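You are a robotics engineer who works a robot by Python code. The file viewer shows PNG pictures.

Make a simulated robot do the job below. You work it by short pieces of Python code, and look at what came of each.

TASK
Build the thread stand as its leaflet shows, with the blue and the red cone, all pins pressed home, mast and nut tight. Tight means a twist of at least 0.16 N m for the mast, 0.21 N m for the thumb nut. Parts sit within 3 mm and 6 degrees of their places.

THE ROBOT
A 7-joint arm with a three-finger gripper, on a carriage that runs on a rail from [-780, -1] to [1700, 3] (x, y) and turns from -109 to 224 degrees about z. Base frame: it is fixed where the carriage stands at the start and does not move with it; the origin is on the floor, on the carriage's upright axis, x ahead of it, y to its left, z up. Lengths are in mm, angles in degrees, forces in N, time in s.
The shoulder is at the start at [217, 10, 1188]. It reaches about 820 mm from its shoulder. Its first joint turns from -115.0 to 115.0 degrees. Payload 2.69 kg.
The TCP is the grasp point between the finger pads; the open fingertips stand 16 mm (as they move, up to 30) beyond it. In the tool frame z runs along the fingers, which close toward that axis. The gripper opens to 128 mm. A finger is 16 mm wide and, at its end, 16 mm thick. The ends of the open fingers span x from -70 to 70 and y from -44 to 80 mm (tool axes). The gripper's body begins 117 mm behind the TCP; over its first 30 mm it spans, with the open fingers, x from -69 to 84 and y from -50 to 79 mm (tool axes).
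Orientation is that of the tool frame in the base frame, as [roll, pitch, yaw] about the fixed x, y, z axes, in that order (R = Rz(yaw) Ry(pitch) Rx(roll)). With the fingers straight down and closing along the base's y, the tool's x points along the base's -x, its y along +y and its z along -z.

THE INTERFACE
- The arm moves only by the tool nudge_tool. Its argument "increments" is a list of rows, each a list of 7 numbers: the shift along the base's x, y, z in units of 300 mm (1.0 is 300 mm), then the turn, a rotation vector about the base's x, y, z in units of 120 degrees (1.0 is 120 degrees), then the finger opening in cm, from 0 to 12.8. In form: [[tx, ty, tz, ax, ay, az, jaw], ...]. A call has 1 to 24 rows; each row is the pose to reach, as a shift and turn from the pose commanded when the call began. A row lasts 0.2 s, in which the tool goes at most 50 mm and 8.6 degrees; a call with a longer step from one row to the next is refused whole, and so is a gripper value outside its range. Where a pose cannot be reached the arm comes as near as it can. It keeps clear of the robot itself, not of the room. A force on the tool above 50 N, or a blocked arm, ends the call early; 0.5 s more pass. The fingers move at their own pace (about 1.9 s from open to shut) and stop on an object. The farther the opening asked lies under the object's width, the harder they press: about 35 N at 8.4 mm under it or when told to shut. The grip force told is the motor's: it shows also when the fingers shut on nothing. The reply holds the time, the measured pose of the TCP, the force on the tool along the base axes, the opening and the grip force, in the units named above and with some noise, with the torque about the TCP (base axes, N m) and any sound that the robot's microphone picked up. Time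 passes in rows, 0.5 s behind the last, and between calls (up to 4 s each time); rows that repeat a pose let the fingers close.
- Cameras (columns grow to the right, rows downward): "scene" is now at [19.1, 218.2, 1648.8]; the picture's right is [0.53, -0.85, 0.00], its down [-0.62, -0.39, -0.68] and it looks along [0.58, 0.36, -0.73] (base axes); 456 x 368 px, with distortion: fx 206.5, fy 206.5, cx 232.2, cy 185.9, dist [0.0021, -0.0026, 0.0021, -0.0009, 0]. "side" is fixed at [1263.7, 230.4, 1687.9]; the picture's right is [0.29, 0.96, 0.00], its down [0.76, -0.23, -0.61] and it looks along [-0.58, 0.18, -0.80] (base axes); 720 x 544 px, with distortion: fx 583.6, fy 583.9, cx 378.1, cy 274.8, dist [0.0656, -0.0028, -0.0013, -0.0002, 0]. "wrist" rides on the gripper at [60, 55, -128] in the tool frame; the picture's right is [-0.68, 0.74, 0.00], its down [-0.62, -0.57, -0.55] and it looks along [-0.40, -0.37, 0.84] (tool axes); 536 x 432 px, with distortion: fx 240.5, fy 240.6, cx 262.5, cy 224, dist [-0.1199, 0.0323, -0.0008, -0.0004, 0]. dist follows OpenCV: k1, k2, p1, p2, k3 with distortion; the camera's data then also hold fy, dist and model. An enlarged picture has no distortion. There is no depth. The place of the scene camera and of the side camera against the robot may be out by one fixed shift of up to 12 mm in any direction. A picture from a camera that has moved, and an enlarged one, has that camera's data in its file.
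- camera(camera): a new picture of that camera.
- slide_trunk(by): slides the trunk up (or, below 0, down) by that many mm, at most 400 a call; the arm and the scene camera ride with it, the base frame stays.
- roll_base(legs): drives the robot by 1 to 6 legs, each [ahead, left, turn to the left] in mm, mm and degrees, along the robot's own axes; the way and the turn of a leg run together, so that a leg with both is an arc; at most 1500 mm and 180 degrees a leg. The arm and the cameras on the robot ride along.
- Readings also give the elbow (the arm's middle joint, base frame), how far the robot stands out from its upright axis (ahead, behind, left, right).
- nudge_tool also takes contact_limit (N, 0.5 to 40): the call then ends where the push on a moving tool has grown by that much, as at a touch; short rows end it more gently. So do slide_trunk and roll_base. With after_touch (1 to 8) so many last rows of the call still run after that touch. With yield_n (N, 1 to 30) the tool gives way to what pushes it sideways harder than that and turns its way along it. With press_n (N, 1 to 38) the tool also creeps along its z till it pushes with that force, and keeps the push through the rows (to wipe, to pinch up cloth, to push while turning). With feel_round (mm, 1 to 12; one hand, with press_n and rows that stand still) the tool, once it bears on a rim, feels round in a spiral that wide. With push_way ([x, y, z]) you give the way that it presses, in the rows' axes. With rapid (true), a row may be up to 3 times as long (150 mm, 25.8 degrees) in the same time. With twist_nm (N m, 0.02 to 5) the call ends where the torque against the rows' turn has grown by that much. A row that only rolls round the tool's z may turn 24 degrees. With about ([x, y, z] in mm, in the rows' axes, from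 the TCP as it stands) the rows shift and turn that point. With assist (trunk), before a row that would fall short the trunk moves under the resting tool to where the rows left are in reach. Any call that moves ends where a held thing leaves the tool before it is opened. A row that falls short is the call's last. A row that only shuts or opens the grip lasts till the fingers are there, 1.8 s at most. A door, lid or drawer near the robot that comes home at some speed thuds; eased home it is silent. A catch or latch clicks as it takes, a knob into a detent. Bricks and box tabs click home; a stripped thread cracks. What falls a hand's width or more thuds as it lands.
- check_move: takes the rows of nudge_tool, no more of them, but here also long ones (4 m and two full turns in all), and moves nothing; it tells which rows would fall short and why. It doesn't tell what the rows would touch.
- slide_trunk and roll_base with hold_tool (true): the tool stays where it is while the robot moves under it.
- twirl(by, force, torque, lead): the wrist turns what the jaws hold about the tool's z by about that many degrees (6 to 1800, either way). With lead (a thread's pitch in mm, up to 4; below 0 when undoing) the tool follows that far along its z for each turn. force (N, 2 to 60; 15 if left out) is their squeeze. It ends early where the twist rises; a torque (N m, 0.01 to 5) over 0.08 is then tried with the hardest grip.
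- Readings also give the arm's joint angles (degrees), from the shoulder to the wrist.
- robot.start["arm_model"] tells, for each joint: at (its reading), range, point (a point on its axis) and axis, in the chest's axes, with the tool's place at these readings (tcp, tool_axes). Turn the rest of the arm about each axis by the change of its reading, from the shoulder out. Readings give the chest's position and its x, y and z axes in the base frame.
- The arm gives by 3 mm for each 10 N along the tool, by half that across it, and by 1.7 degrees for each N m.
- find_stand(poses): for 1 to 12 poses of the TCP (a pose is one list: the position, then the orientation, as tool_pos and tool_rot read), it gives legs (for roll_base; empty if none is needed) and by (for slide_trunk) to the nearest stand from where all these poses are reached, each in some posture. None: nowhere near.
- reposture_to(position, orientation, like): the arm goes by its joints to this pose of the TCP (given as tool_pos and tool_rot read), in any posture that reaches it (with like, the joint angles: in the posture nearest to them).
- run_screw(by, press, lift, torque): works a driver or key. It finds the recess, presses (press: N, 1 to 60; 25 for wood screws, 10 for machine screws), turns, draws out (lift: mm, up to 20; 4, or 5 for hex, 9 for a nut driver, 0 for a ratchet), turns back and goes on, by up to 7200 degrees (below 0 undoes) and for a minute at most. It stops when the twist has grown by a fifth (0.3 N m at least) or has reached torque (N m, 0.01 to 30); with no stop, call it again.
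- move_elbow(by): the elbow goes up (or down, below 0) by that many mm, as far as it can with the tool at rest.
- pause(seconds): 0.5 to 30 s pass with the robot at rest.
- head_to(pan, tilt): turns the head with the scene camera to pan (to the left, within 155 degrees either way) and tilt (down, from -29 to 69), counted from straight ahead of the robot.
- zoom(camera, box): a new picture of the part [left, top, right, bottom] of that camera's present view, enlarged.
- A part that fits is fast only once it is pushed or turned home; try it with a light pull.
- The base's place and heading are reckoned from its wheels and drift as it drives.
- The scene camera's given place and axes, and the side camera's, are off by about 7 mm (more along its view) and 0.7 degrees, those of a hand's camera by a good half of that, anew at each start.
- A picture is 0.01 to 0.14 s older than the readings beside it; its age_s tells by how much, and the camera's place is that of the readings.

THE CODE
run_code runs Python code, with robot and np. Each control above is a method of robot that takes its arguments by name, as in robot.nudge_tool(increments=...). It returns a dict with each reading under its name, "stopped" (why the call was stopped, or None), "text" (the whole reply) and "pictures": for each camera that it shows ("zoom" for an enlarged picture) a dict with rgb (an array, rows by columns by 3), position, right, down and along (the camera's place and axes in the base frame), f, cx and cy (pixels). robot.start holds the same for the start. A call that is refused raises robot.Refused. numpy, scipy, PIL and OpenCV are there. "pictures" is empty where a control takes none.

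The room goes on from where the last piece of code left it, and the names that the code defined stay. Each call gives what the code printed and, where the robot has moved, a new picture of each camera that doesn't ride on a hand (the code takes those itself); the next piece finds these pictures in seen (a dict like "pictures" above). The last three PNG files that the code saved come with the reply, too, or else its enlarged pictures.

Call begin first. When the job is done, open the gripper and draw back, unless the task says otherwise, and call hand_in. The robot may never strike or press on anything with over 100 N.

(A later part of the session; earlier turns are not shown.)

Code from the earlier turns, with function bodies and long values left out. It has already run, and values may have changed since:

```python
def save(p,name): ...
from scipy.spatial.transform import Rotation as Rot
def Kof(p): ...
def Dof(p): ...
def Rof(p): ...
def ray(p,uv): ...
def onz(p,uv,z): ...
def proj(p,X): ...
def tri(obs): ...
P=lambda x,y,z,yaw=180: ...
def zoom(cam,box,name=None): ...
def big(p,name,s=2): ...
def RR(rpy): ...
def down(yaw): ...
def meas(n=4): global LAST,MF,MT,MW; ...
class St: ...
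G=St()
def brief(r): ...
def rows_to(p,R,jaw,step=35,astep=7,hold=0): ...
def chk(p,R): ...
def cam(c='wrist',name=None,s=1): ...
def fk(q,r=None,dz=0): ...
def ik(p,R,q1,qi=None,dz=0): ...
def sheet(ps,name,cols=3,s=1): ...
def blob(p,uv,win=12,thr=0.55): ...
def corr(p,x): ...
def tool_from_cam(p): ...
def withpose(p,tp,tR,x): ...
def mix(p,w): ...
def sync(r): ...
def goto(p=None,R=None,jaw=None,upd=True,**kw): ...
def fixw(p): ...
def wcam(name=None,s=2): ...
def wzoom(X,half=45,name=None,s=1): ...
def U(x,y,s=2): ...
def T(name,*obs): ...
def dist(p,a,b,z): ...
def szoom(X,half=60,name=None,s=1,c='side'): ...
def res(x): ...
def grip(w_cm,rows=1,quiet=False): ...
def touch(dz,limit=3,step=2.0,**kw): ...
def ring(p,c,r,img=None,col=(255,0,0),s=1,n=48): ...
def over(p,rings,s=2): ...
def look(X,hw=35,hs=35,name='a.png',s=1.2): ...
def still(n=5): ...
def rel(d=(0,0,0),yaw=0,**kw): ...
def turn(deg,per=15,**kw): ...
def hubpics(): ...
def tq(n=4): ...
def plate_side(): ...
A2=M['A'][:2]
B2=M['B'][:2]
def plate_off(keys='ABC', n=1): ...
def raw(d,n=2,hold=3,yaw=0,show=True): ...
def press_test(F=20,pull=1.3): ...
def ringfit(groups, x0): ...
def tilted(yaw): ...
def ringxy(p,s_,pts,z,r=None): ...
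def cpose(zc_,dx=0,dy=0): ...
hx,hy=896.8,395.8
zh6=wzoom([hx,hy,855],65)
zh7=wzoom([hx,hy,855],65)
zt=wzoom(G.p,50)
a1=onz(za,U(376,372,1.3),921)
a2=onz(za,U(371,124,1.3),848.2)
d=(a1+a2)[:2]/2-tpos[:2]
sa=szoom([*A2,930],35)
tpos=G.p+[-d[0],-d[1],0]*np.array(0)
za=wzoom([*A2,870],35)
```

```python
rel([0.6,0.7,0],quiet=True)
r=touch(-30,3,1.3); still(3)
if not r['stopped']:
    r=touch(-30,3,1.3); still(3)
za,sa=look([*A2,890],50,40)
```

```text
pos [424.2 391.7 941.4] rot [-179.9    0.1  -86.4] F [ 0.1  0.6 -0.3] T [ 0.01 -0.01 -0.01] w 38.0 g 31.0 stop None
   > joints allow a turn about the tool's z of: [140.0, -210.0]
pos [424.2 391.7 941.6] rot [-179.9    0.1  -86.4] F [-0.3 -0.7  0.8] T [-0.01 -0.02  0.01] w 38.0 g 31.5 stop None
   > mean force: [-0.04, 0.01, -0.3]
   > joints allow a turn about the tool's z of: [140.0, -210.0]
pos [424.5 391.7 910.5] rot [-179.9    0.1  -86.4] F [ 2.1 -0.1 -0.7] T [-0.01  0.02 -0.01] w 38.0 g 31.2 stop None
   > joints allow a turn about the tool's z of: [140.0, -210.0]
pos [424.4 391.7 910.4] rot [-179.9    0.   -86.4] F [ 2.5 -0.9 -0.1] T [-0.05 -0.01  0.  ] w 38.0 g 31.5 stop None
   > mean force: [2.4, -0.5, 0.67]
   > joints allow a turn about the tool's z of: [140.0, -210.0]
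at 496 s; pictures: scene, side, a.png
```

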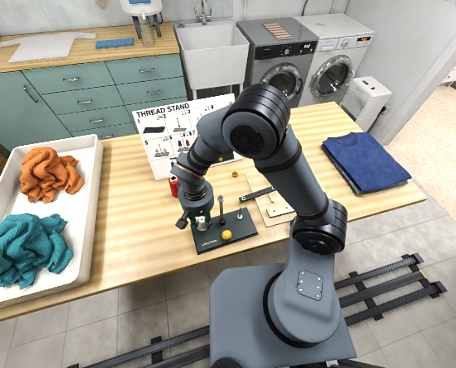

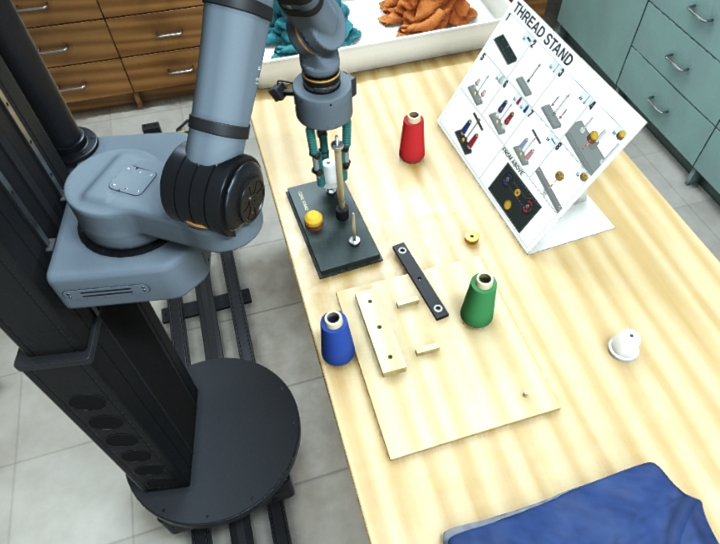

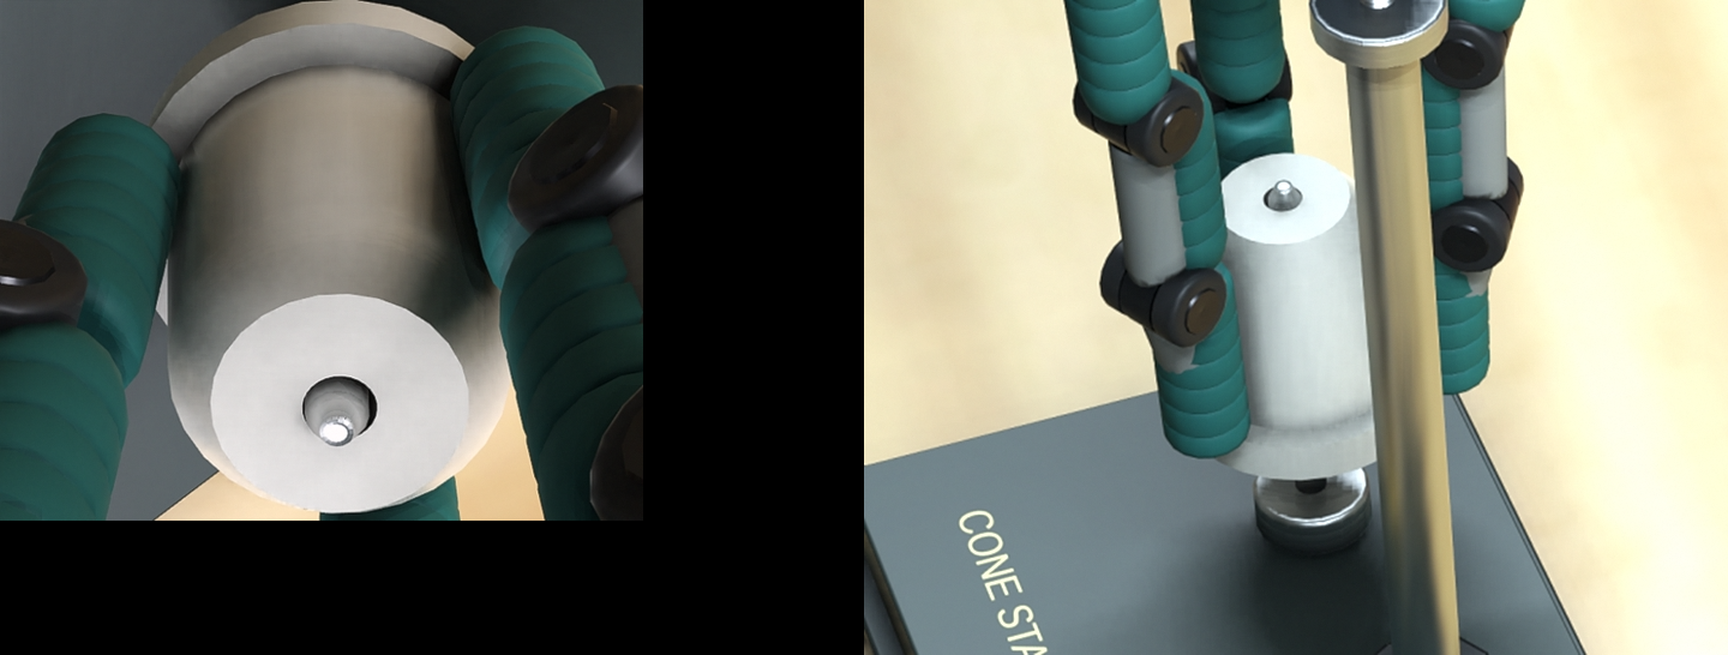

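```python
rel([0.6,-0.1,0],quiet=True); still(3)
r=touch(-28,4,1.2); still(3)
za,sa=look([*A2,875],60,40)
```

```text
pos [424.5 391.6 910.4] rot [180.    0.1 -86.4] F [0.4 1.1 0.2] T [-0.05  0.03  0.03] w 38.0 g 31.1 stop None
   > mean force: [0.8, -0.22, -0.32]
   > joints allow a turn about the tool's z of: [140.0, -210.0]
pos [424.4 390.2 886.7] rot [180.    0.1 -86.4] F [-0.4  0.2  0.2] T [-0.01 -0.02  0.  ] w 38.0 g 31.8 stop stopped in row 23: the force on the tool changed by as much as was asked; the commanded pose now lies on the row's line, as far along as the tool got
   > joints allow a turn about the tool's z of: [130.0, -210.0]
   > stopped in row 23: the force on the tool changed by as much as was asked; the commanded pose now lies on the row's line, as far along as the tool got
pos [424.4 390.2 886.7] rot [180.    0.1 -86.4] F [-0.2 -0.3  0. ] T [ 0.01 -0.02 -0.03] w 38.0 g 31.4 stop None
   > mean force: [0.14, 0.41, 0.43]
   > joints allow a turn about the tool's z of: [130.0, -210.0]
at 502 s; pictures: scene, side, a.png
```

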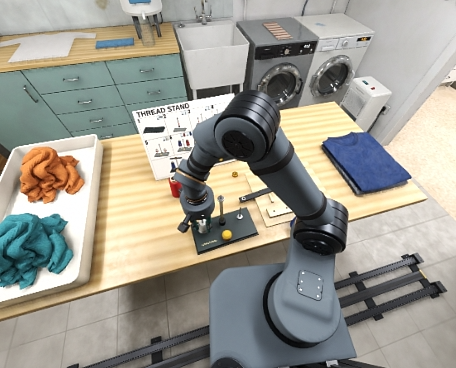

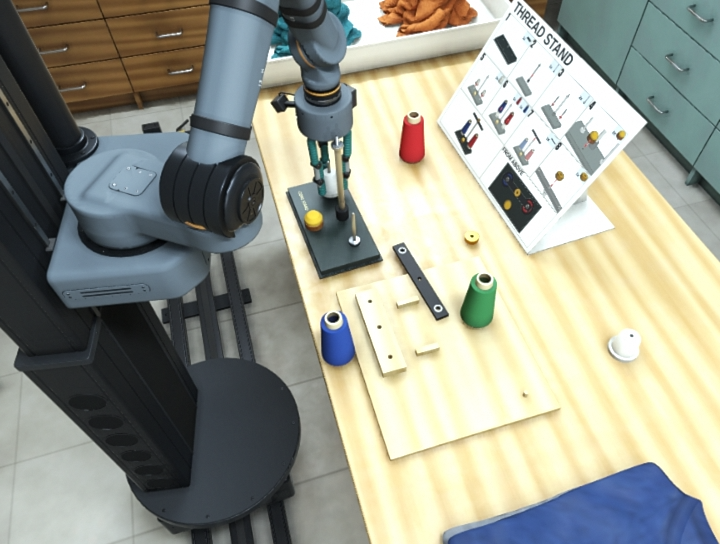

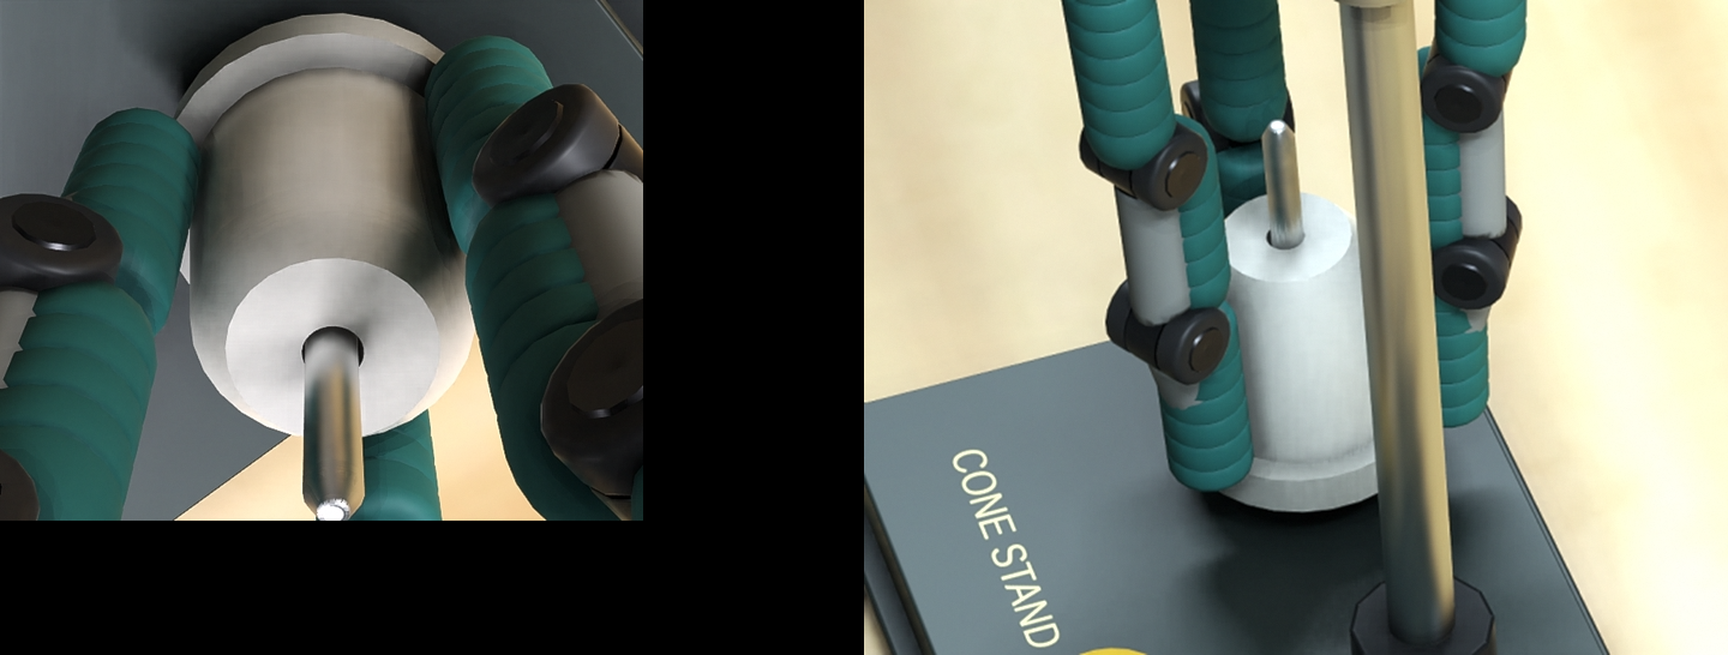

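```python
press_test(6,0)
grip(5.2,2)
G.p[2]=G.last['tool_pos'][2]
goto(G.p+[0,0,70],step=7,quiet=True,contact_limit=5)
goto([G.p[0],G.p[1],1110],quiet=True)
szoom([496,380,880],60,'a.png',1.3)
goto([640,520,1120],-80,quiet=True)
r=robot.roll_base(legs=[[250*np.cos(np.radians(79.6)),-250*np.sin(np.radians(79.6)),0]]); print(r['text']); sync(r)
```

```text
raw [ 0.   0.  -1.5] cmd z 885.2 pos [424.4, 390.2, 886.7] F [0.29, 0.04, 5.77] T [-0.03, 0.02, 0.01]  []
  raw [ 0.   0.  -1.5] cmd z 883.7 pos [424.4, 390.2, 886.7] F [0.81, 0.11, 8.36] T [-0.07, 0.02, 0.05]  []
  raw [0. 0. 3.] cmd z 886.7 pos [424.5, 390.2, 886.8] F [0.29, 0.06, 0.14] T [0.0, 0.0, 0.01]  []
pos [424.4 390.2 886.8] rot [-179.9   -0.1  -86.2] F [ 0.6 -0.1 -0.7] T [0.01 0.   0.03] w 51.5 g 0.0 stop None
   > mean force: [0.08, 0.01, 0.42]
   > joints allow a turn about the tool's z of: [130.0, -210.0]
time: 516.8
tool_pos: [891.4, 520.5, 1120.1]
tool_rot: [-180.0, 0.0, -80.1]
ft_force: [0.6, 0.7, 0.2]
torque: [0.01, 0.0, -0.01]
width: 51.5
grasp_force: 0.1
joint angles: [30.9, -50.2, 15.5, 86.1, -28.1, 93.8, -29.0]
elbow: [926.5, 289.4, 1414.4]
trunk travel left (down, up): [-762.0, 228.0]
robot x, y, heading: [830.7, 1.8, 79.4]
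stands out: [586.0, 449.0, 1813.0, 1083.0]
chest position: [831.7, 2.3, 1147.0]
chest axes: [[0.179, 0.9838, -0.0005], [-0.9838, 0.179, 0.0005], [0.0006, 0.0004, 1.0]]
head pan, tilt: [-4.9, 54.9]
at 517 s; pictures: scene, side, a.png
```

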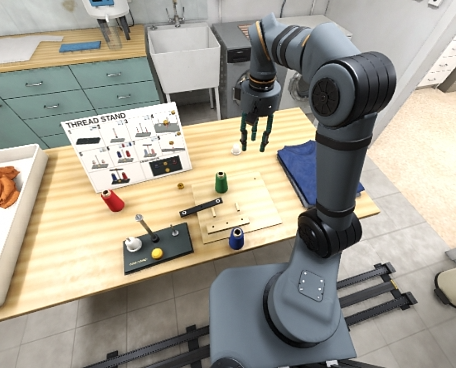

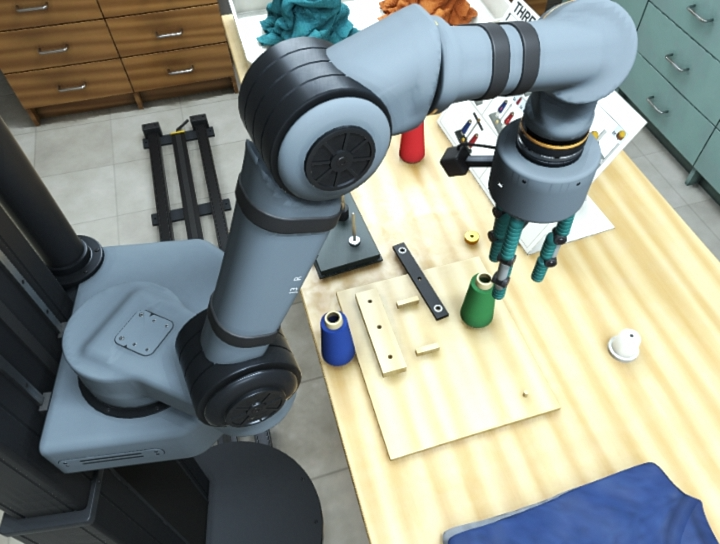

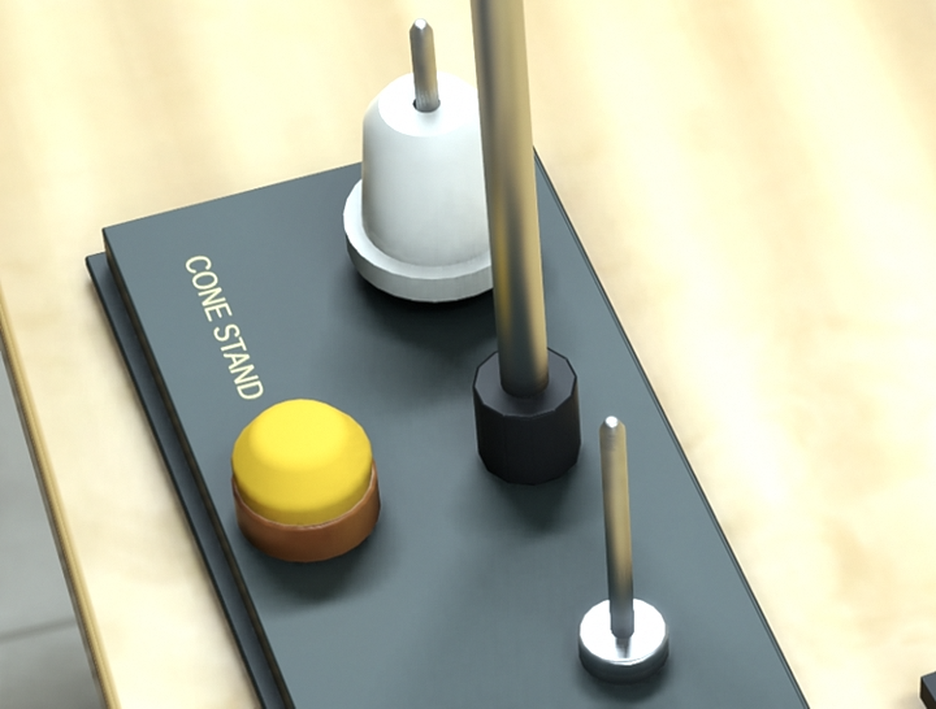

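```python
u=np.array([0.098,0.995,0]); ax=np.array([0.995,-0.098,0])
def lean(th,yaw=-5.6): return Rot.from_rotvec(ax*th,degrees=True)*down(yaw)
H2=np.array([911,763.6,0])
for th in (6,7,8,9,10,12):
    Rl=lean(th); upl=Rl.apply([0,0,-1])
    for d in (24,85):
        p=H2+[0,0,840]+upl*d
        q,e=ik(p,Rl,-4,[-4,0,70,30,-20,80,-110]); print(th,d,p,q,round(e,2))
```

```text
6 24 [910.75 761.1  863.87] [  -4.     -0.96   74.36   35.95  -21.09   75.06 -110.74] 0.0
6 85 [910.13 754.76 924.53] [  -4.     -0.97   65.89   39.73  -23.16   80.9  -112.82] 0.0
7 24 [910.71 760.69 863.82] [  -4.     -0.97   71.86   41.7   -19.32   69.83 -108.96] 0.0
7 85 [909.98 753.29 924.37] [  -4.     -0.98   63.22   45.71  -21.25   75.52 -110.89] 0.0
8 24 [910.67 760.28 863.77] [  -4.     -0.97   69.85   46.4   -17.87   65.34 -107.48] 0.0
8 85 [909.84 751.83 924.17] [  -4.     -0.98   61.02   50.7   -19.67   70.85 -109.29] 0.0
9 24 [910.63 759.86 863.7 ] [  -4.     -0.97   68.13   50.48  -16.6    61.27 -106.19] 0.0
9 85 [909.7  750.37 923.95] [  -4.     -0.98   59.11   55.09  -18.29   66.62 -107.88] 0.0
10 24 [910.59 759.45 863.64] [  -4.     -0.98   66.62   54.13  -15.46   57.5  -105.02] 0.0
10 85 [909.55 748.91 923.71] [  -4.     -0.99   57.4    59.04  -17.05   62.68 -106.62] 0.0
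12 24 [910.51 758.64 863.48] [  -4.     -0.98   64.05   60.55  -13.42   50.54 -102.93] 0.0
12 85 [909.27 746.02 923.14] [  -4.     -0.99   54.45   66.07  -14.85   55.4  -104.36] 0.0
at 517 s; pictures: none, as the robot has not moved
```

```python
goto([900,620,1000],lean(5),jaw=7.0)
for th in (0,2,3,4,5,6):
    Rl=lean(th); upl=Rl.apply([0,0,-1])
    print(th,ik(H2+[0,0,840]+upl*22,Rl,-4,[-4,0,70,30,-20,80,-110])); chk(H2+[0,0,840]+upl*22,Rl)
```

```text
pos [ 899.6  619.2 1000.9] rot [-175.     0.1   -5.8] F [-0.7 -1.1 -0.4] T [0.03 0.01 0.02] w 69.6 g 0.0 stop None
   > joints allow a turn about the tool's z of: [270.0, -70.0]
   err [-0.4 -0.8  0.9] [ 0.01  0.1  -0.2 ] q [ 32.4 -49.6  36.6  80.8 -19.8  67.8 -95.4]
0 (array([  -4.  ,   -0.93,   83.62,   15.53,  -27.52,   92.34, -117.3 ]), np.float64(12.451052327817713))
would fall short: row 6 (row 6: the arm is stretched; short by 30.0 mm and 1.0 degrees; no clear posture reaches the last pose from here; it does with the tool turned by [15.0, -1.0, 0.0] degrees about the base axes; with assist the robot looks for a place from which the rows are in reach)
2 (array([  -4.  ,   -0.94,   83.64,   15.53,  -27.28,   91.75, -117.06]), np.float64(6.940336916883477))
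would fall short: row 6 (row 6: the arm is stretched; short by 18.0 mm and 0.0 degrees; no clear posture reaches the last pose from here; it does with the tool turned by [15.0, -1.0, 0.0] degrees about the base axes; with assist the robot looks for a place from which the rows are in reach)
3 (array([  -4.  ,   -0.94,   83.65,   15.52,  -27.17,   91.45, -116.93]), np.float64(4.18545360987525))
would fall short: row 6 (row 6: the arm is stretched; short by 12.0 mm and 0.0 degrees; no clear posture reaches the last pose from here; it does with the tool turned by [15.0, -1.0, 0.0] degrees about the base axes; with assist the robot looks for a place from which the rows are in reach)
4 (array([  -4.  ,   -0.94,   83.67,   15.52,  -27.05,   91.15, -116.81]), np.float64(1.4309841385684765))
would fall short: row 6 (row 6: the arm is stretched; short by 5.0 mm and 0.0 degrees; no clear posture reaches the last pose from here; it does with the tool turned by [15.0, -1.0, 0.0] degrees about the base axes; with assist the robot looks for a place from which the rows are in reach)
5 (array([  -4.  ,   -0.94,   78.63,   26.82,  -23.67,   82.4 , -113.41]), np.float64(5.222891954043585e-13))
every row is in reach
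6 (array([  -4.  ,   -0.95,   74.87,   35.35,  -21.09,   75.19, -110.82]), np.float64(1.3319564924791374e-13))
every row is in reach
at 520 s; pictures: scene, side
```

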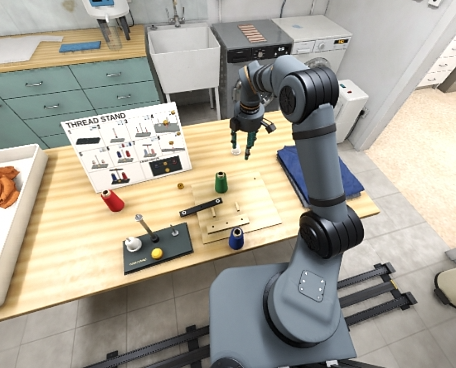

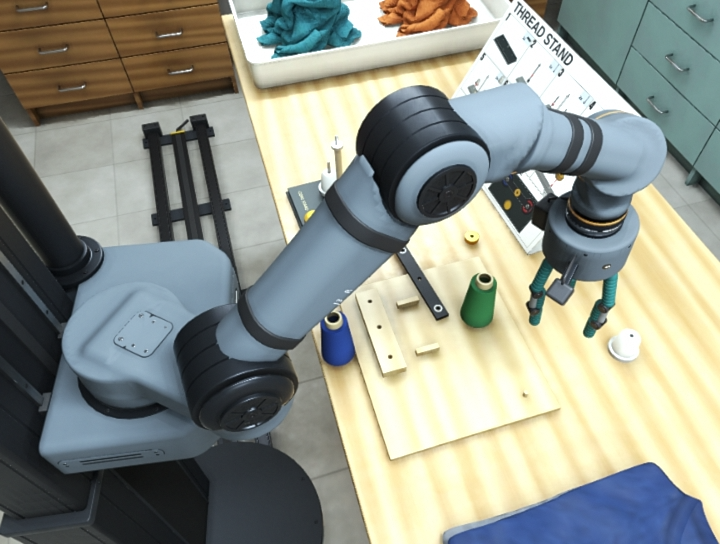

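```python
Rl=lean(7); upl=Rl.apply([0,0,-1])
goto([905,700,970],Rl,quiet=True,step=15)
goto(H2+[0,0,840]+upl*100,Rl,step=10,quiet=True,hold=2)
r=goto(H2+[0,0,840]+upl*90,Rl,step=10,hold=2)
wcam('b.png'); zg5=wzoom([911,763.6,850],55,'a.png',1.6)
```

```text
pos [909.4 753.6 928.2] rot [-173.    -0.2   -5.7] F [ 0.7 -0.6  0.5] T [-0.01 -0.01  0.05] w 69.6 g 0.1 stop None
   > mean force: [-0.3, 0.23, 0.07]
   > joints allow a turn about the tool's z of: [280.0, -60.0]
   err [-0.53  0.91 -1.13] [-0.02 -0.2  -0.1 ] q [   9.5  -18.7   65.9   38.5  -24.1   81.3 -108.4]
at 524 s; pictures: scene, side, b.png, a.png
```

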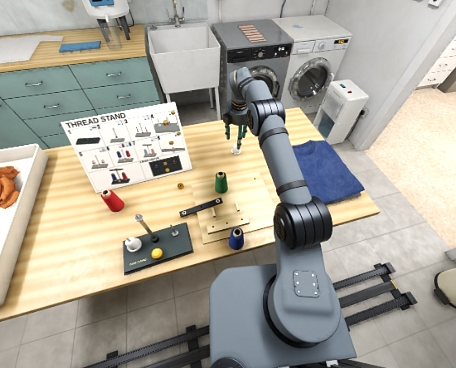

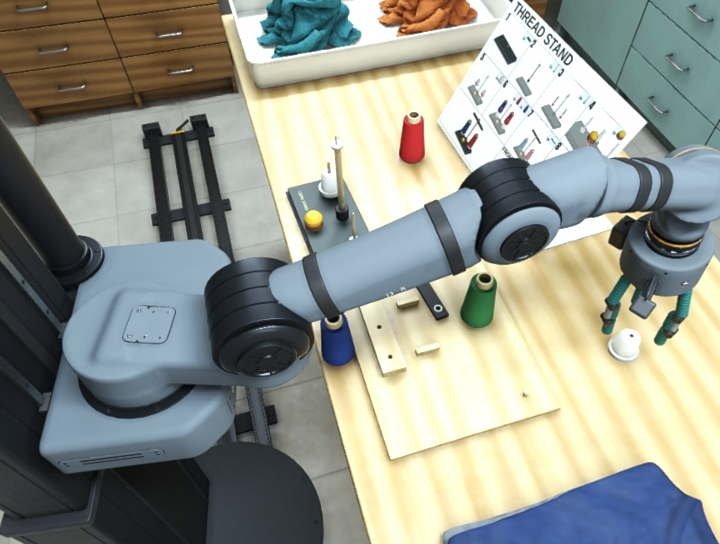

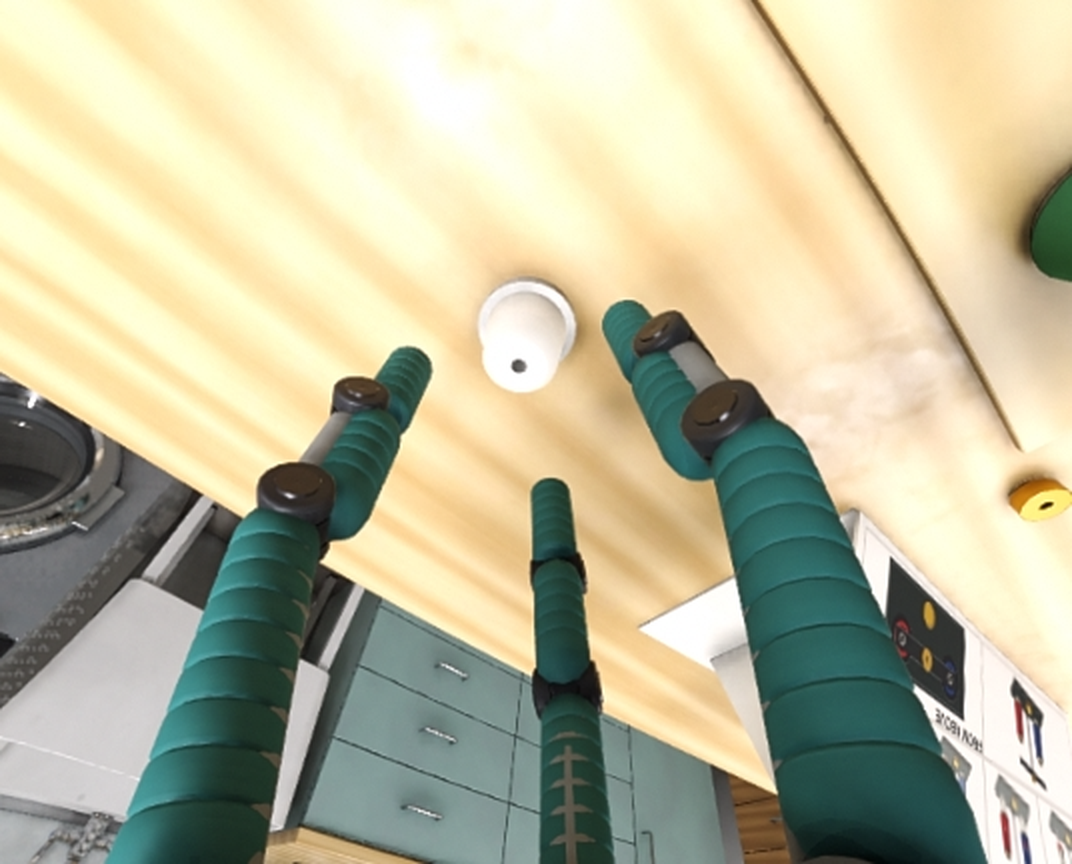

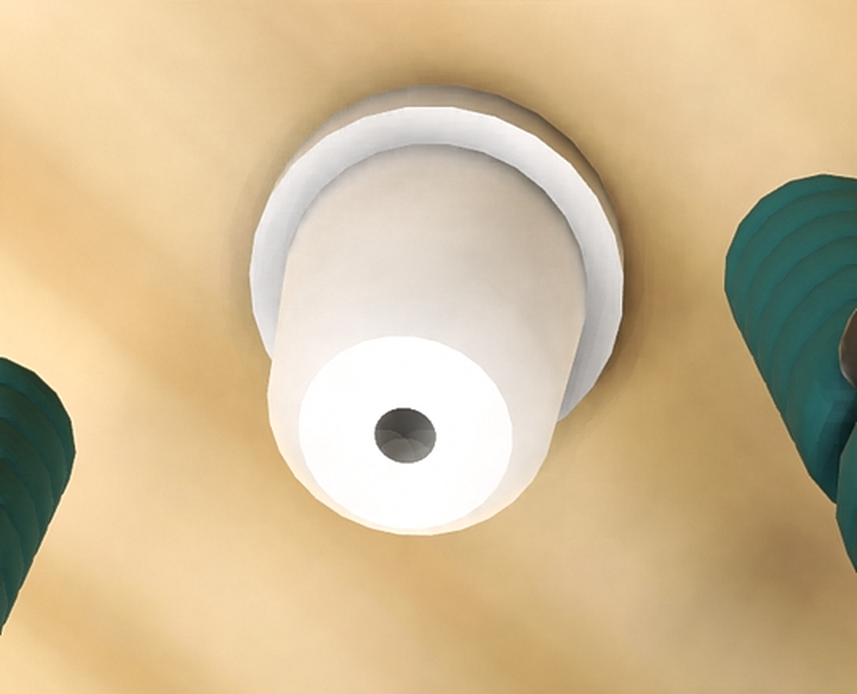

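```python
c1=onz(zg5,U(405,435,1.6),868); c2=ringxy(zg5,1.6,[(430,106),(250,280),(624,285),(300,165),(565,158),(265,345),(590,385)],829.0); print(c1,c2)
c=(c1[:2]+c2[:2])/2
base=np.array([c[0],c[1],843.])   # point of the tool axis on the holder's axis
goto(base+upl*55,Rl,jaw=6.0,step=8,quiet=True,contact_limit=3)
r=goto(base+upl*22,Rl,step=4,contact_limit=3)
wcam(); zg6=wzoom([*c,850],65)
grip(4.6,2); grip(4.0,2); grip(3.5,2); grip(0,3)
wcam(); zg7=wzoom([*c,850],65); sg=szoom([911,763.6,850],50)
sheet([zg6,zg7,sg],'a.png',2,1.1)
```

```text
[911.09 765.15 868.  ] [910.49 765.47  23.69]
pos [910.1 762.9 865.4] rot [-172.9    0.    -5.6] F [ 0.   0.3 -0.3] T [-0.03  0.01  0.  ] w 59.5 g 0.1 stop None
   > joints allow a turn about the tool's z of: [280.0, -60.0]
   err [-0.43  0.26  0.56] [ 0.1  -0.01  0.  ] q [   7.4  -15.8   75.1   33.9  -21.6   75.4 -107.2]
pos [910.5 762.8 865.5] rot [-172.9    0.    -5.6] F [-0.2  0.1 -0.6] T [0.01 0.03 0.01] w 45.6 g 0.6 stop None
   > mean force: [0.3, 0.07, 0.15]
   > joints allow a turn about the tool's z of: [280.0, -60.0]
pos [910.6 762.8 865.4] rot [-172.9    0.    -5.6] F [-0.6 -0.8 -0.3] T [ 0.01  0.04 -0.05] w 39.7 g 0.1 stop None
   > mean force: [-0.03, 0.14, -0.03]
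   > joints allow a turn about the tool's z of: [280.0, -60.0]
pos [910.6 762.8 865.4] rot [-172.9    0.    -5.6] F [-0.7  0.   0.4] T [ 0.02 -0.01  0.04] w 36.9 g 5.2 stop None
   > mean force: [-0.07, -0.07, 0.04]
   > joints allow a turn about the tool's z of: [280.0, -60.0]
pos [910.6 762.9 865.5] rot [-172.9    0.    -5.6] F [-0.1 -0.2  0.3] T [ 0.02 -0.01  0.03] w 36.3 g 31.7 stop None
   > mean force: [0.09, -0.04, 0.2]
   > joints allow a turn about the tool's z of: [280.0, -60.0]
at 532 s; pictures: scene, side, a.png
```

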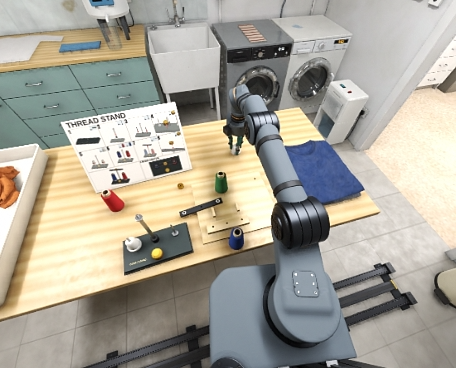

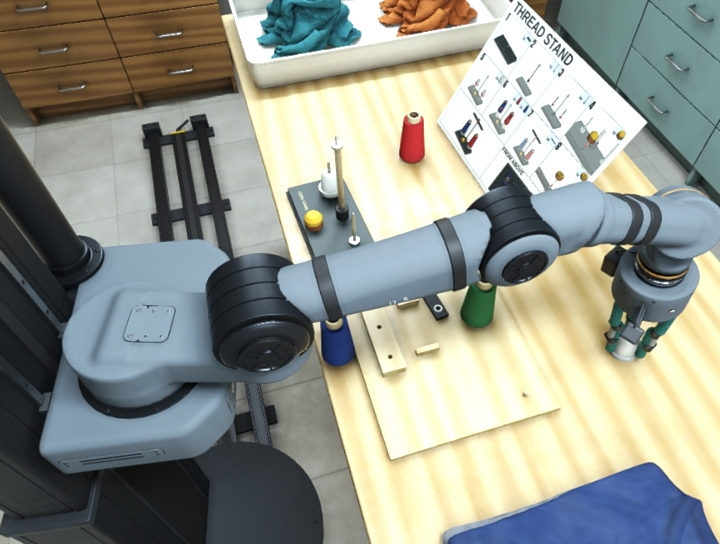

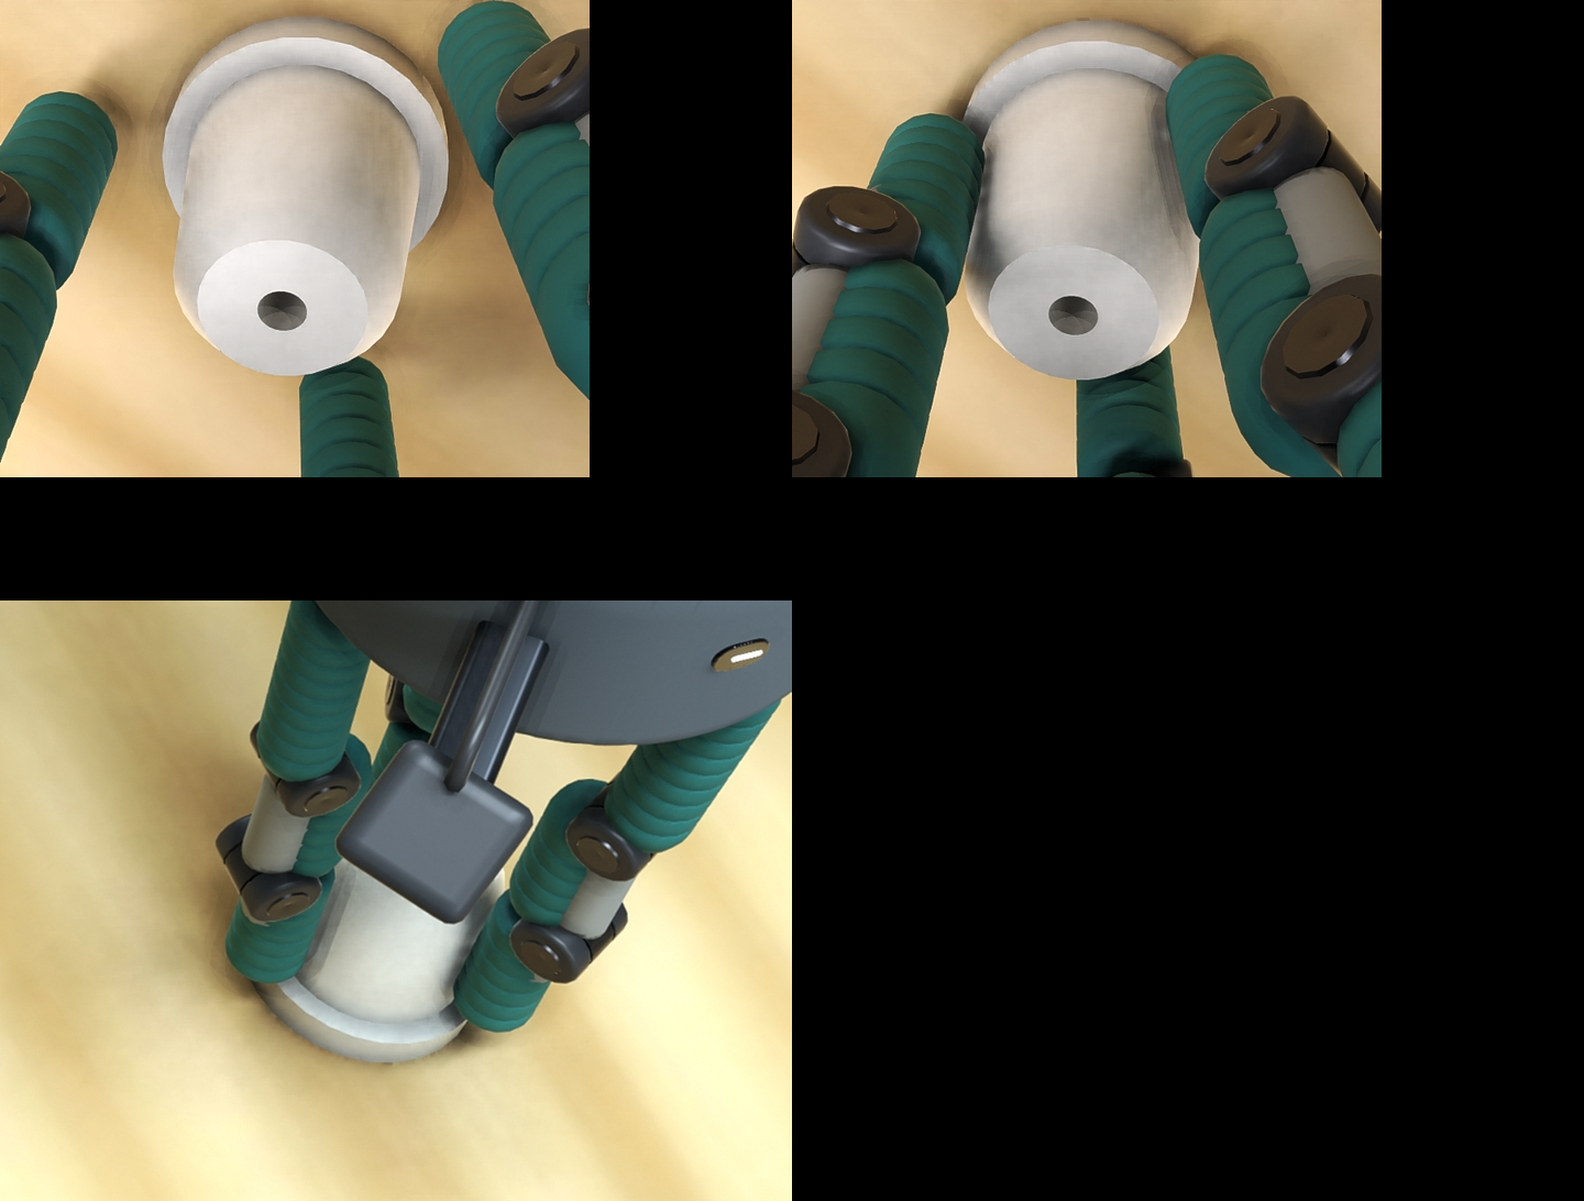

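```python
goto(G.p+[0,-3,30],Rl,step=5,quiet=True)
goto([900,620,950],Rl,quiet=True,step=20)
goto([895,487,930],Rl,quiet=True,step=20)
goto([895,487,888],Rl,step=8,quiet=True,contact_limit=3)
r=touch(-20,2.5,0.9)
wcam(); zg8=wzoom([895,490,855],65)
grip(4.4,2); grip(6.0,2)
goto(G.p+[0,0,70],Rl,step=10,quiet=True)
goto([895,490,950],-60,quiet=True)
wcam(); zg9=wzoom([895,490,855],55); sheet([zg8,zg9],'a.png',2,1.4)
```

```text
pos [894.6 487.7 873.3] rot [-173.1    0.    -5.6] F [ 0.5 -0.5 -0.2] T [ 0.04  0.   -0.02] w 36.3 g 31.3 stop stopped in row 19: the force on the tool changed by as much as was asked; the commanded pose now lies on the row's line, as far along as the tool got
   > joints allow a turn about the tool's z of: [250.0, -110.0]
   > stopped in row 19: the force on the tool changed by as much as was asked; the commanded pose now lies on the row's line, as far along as the tool got
pos [894.5 487.3 873.2] rot [-173.1    0.    -5.6] F [ 0.  -1.4 -0.6] T [ 0.   -0.01 -0.02] w 44.1 g 0.1 stop None
   > mean force: [0.0, 0.24, -0.07]
   > joints allow a turn about the tool's z of: [250.0, -110.0]
pos [894.4 487.2 873.2] rot [-173.1    0.    -5.6] F [ 0.   0.8 -0.1] T [ 0.02 -0.02 -0.03] w 60.2 g 0.1 stop None
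   > mean force: [-0.38, 0.13, -0.01]
   > joints allow a turn about the tool's z of: [250.0, -110.0]
at 550 s; pictures: scene, side, a.png
```

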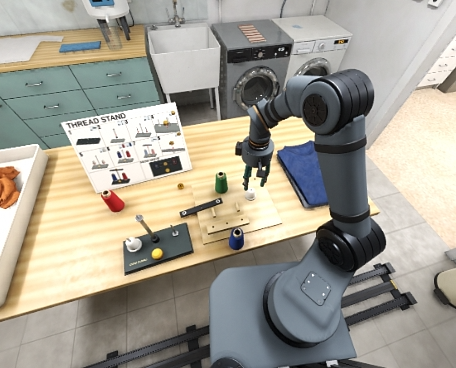

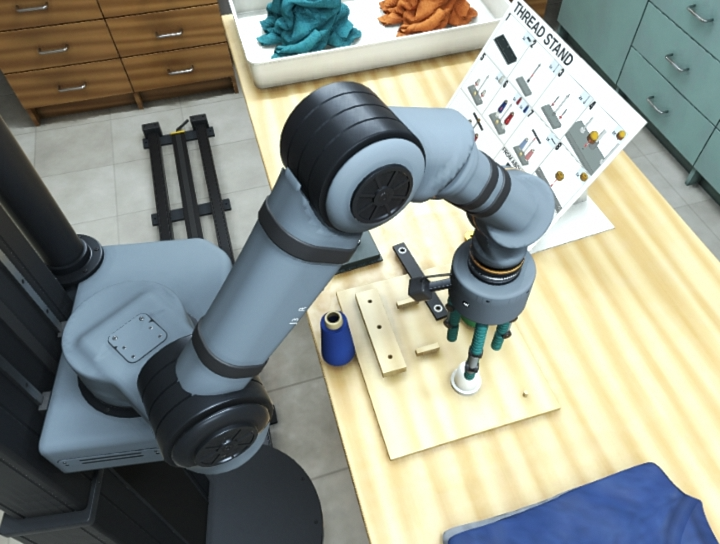

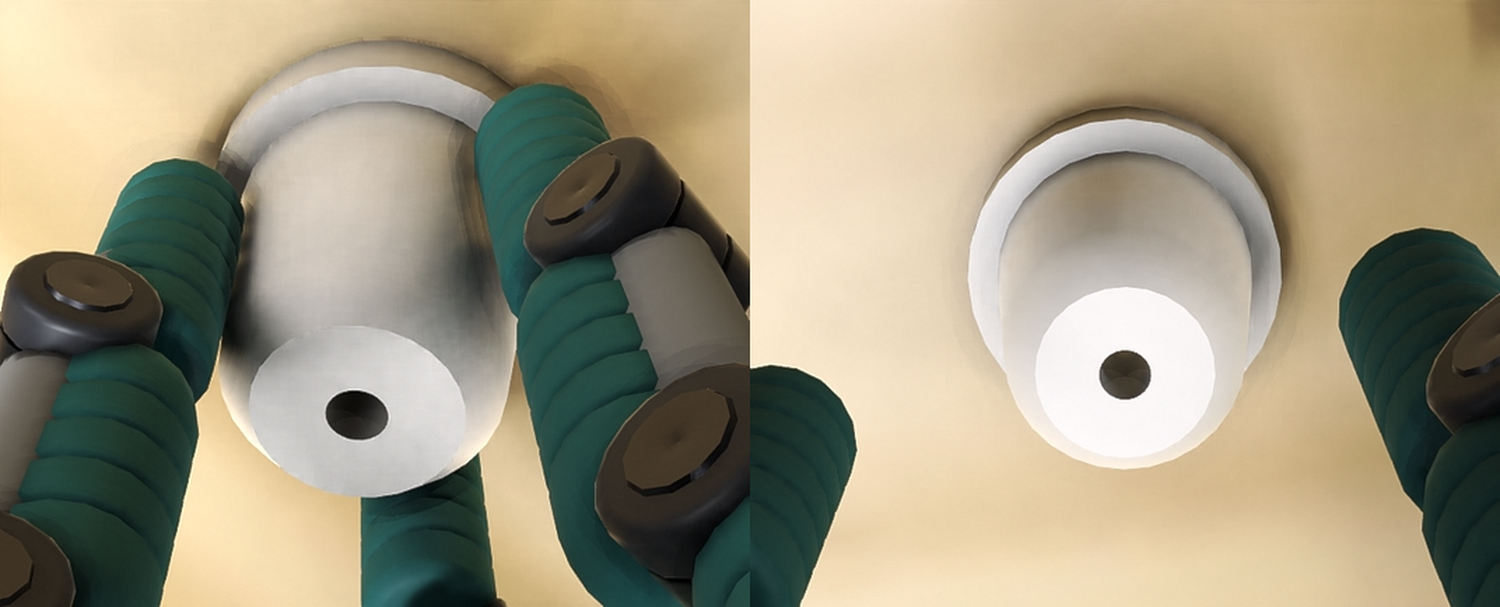

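```python
c1=onz(zg9,U(1125-750,374,1.4),876); c2=ringxy(zg9,1.4,[(1125-750,119),(969-750,270),(1281-750,268),(1015-750,163),(1235-750,162),(985-750,340),(1265-750,340)],837.5); print(c1,c2)
hx,hy=(c1[:2]+c2[:2])/2
goto([hx,hy,915],-60,jaw=5.4,quiet=True,step=15)
goto([hx,hy,876],-60,step=6,contact_limit=3,quiet=True)
grip(4.2,2,quiet=True)
r=touch(-16,2.5,0.7)
rel([0,0,0.6],quiet=True)
grip(3.6,2); grip(0,3)
wcam(); zh7=wzoom([hx,hy,855],65,'a.png',1.4)
rel([0,0,25],step=4,quiet=True)
goto([891,520,1125],-60,quiet=True)
r=robot.roll_base(legs=[[-252*np.cos(np.radians(79.4)),252*np.sin(np.radians(79.4)),0]]); print(r['text']); sync(r)
```

```text
[895.35 491.09 876.  ] [895.08 491.35  23.8 ]
pos [894.2 491.6 867.1] rot [179.8   0.  -59.6] F [ 0.  -0.4  0.9] T [-0.01  0.   -0.01] w 42.6 g 0.1 stop stopped in row 15: the force on the tool changed by as much as was asked; the commanded pose now lies on the row's line, as far along as the tool got
   > joints allow a turn about the tool's z of: [200.0, -140.0]
   > stopped in row 15: the force on the tool changed by as much as was asked; the commanded pose now lies on the row's line, as far along as the tool got
pos [894.6 491.5 868.2] rot [179.8   0.  -59.6] F [ 0.1 -0.3  0.4] T [0. 0. 0.] w 38.3 g 5.2 stop None
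   > mean force: [0.29, 0.11, -0.02]
   > joints allow a turn about the tool's z of: [200.0, -140.0]
pos [894.6 491.5 868.1] rot [179.8   0.  -59.6] F [-0.6 -0.1  0.4] T [-0.02 -0.02  0.02] w 37.7 g 31.7 stop None
   > mean force: [0.09, 0.14, -0.05]
   > joints allow a turn about the tool's z of: [200.0, -140.0]
time: 565.9
tool_pos: [636.7, 521.4, 1123.2]
tool_rot: [180.0, 0.1, -60.1]
ft_force: [0.0, -0.3, -0.2]
torque: [0.01, 0.0, 0.0]
width: 37.7
grasp_force: 31.4
joint angles: [35.8, -56.3, 17.9, 82.9, -28.4, 94.6, -48.1]
elbow: [679.0, 287.9, 1412.0]
trunk travel left (down, up): [-767.0, 223.0]
robot x, y, heading: [578.4, 1.6, 79.6]
stands out: [593.0, 403.0, 1564.0, 1333.0]
chest position: [576.0, 2.0, 1150.7]
chest axes: [[0.1788, 0.9839, -0.0001], [-0.9839, 0.1788, -0.0005], [-0.0005, 0.0002, 1.0]]
head pan, tilt: [-4.9, 54.9]
at 566 s; pictures: scene, side, a.png
```

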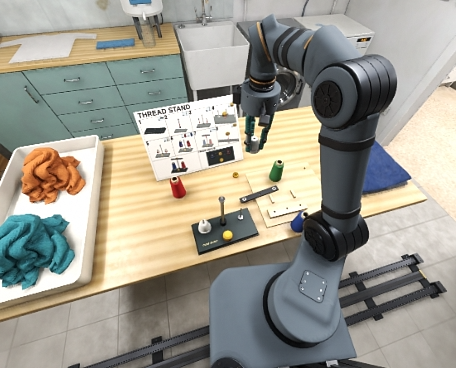

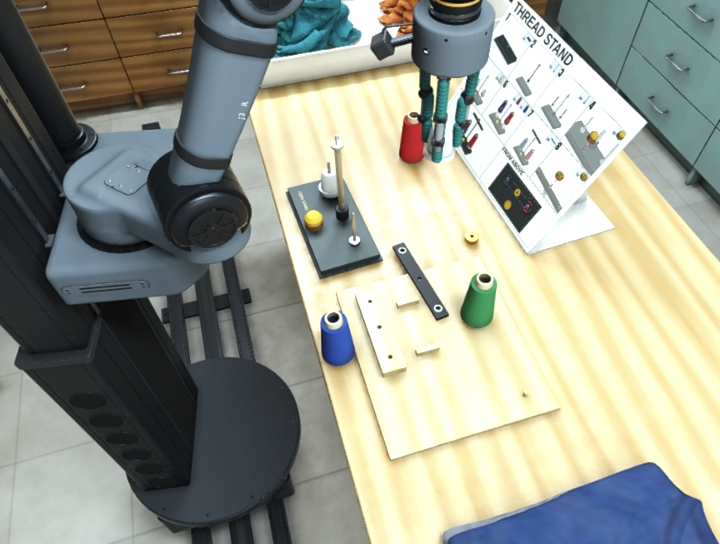

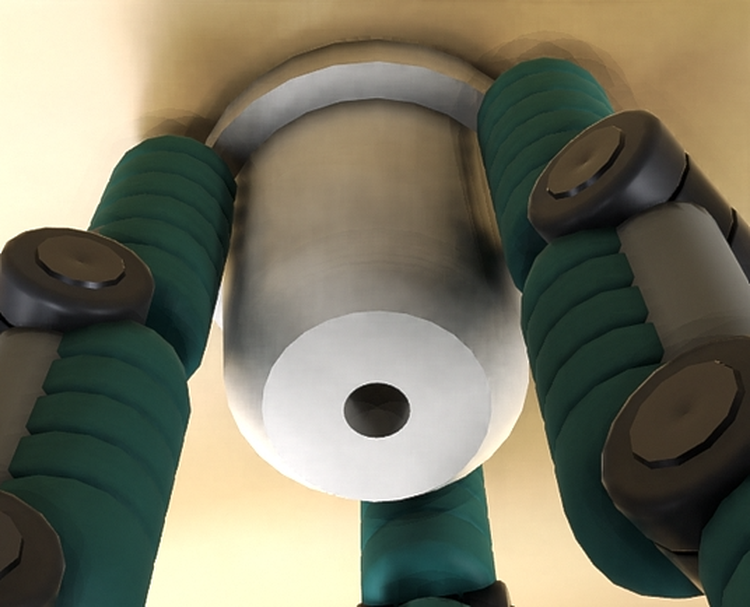

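```python
goto([650,450,1100],0,quiet=True)
goto([640,410,1080],75,quiet=True)
goto([*B2,1070],75,step=15,quiet=True)
goto([*B2,1045],75,step=15,quiet=True)
r=goto([*B2,1040],75)
wcam('b.png'); za=wzoom([*B2,895],28); zt=wzoom(G.p,50)
tpos=G.W['tp']
sheet([over(za,[([*B2,921],1.2),([*B2,848.2],10.7)],1.3),over(zt,[(tpos+[0,0,7.3],3.5),(tpos+[0,0,-31],24.2)],1.3)],'a.png',2,1)
```

```text
pos [ 567.6  399.7 1040.9] rot [-179.9   -0.2   75.1] F [0.  0.9 0.4] T [ 0.01  0.   -0.02] w 37.7 g 30.9 stop None
   > joints allow a turn about the tool's z of: [320.0, -20.0]
   err [0.13 1.74 0.9 ] [0.22 0.05 0.1 ] q [  42.   -83.2    7.6  118.7  -16.9   62.7 -151.2]
at 574 s; pictures: scene, side, b.png, a.png
```

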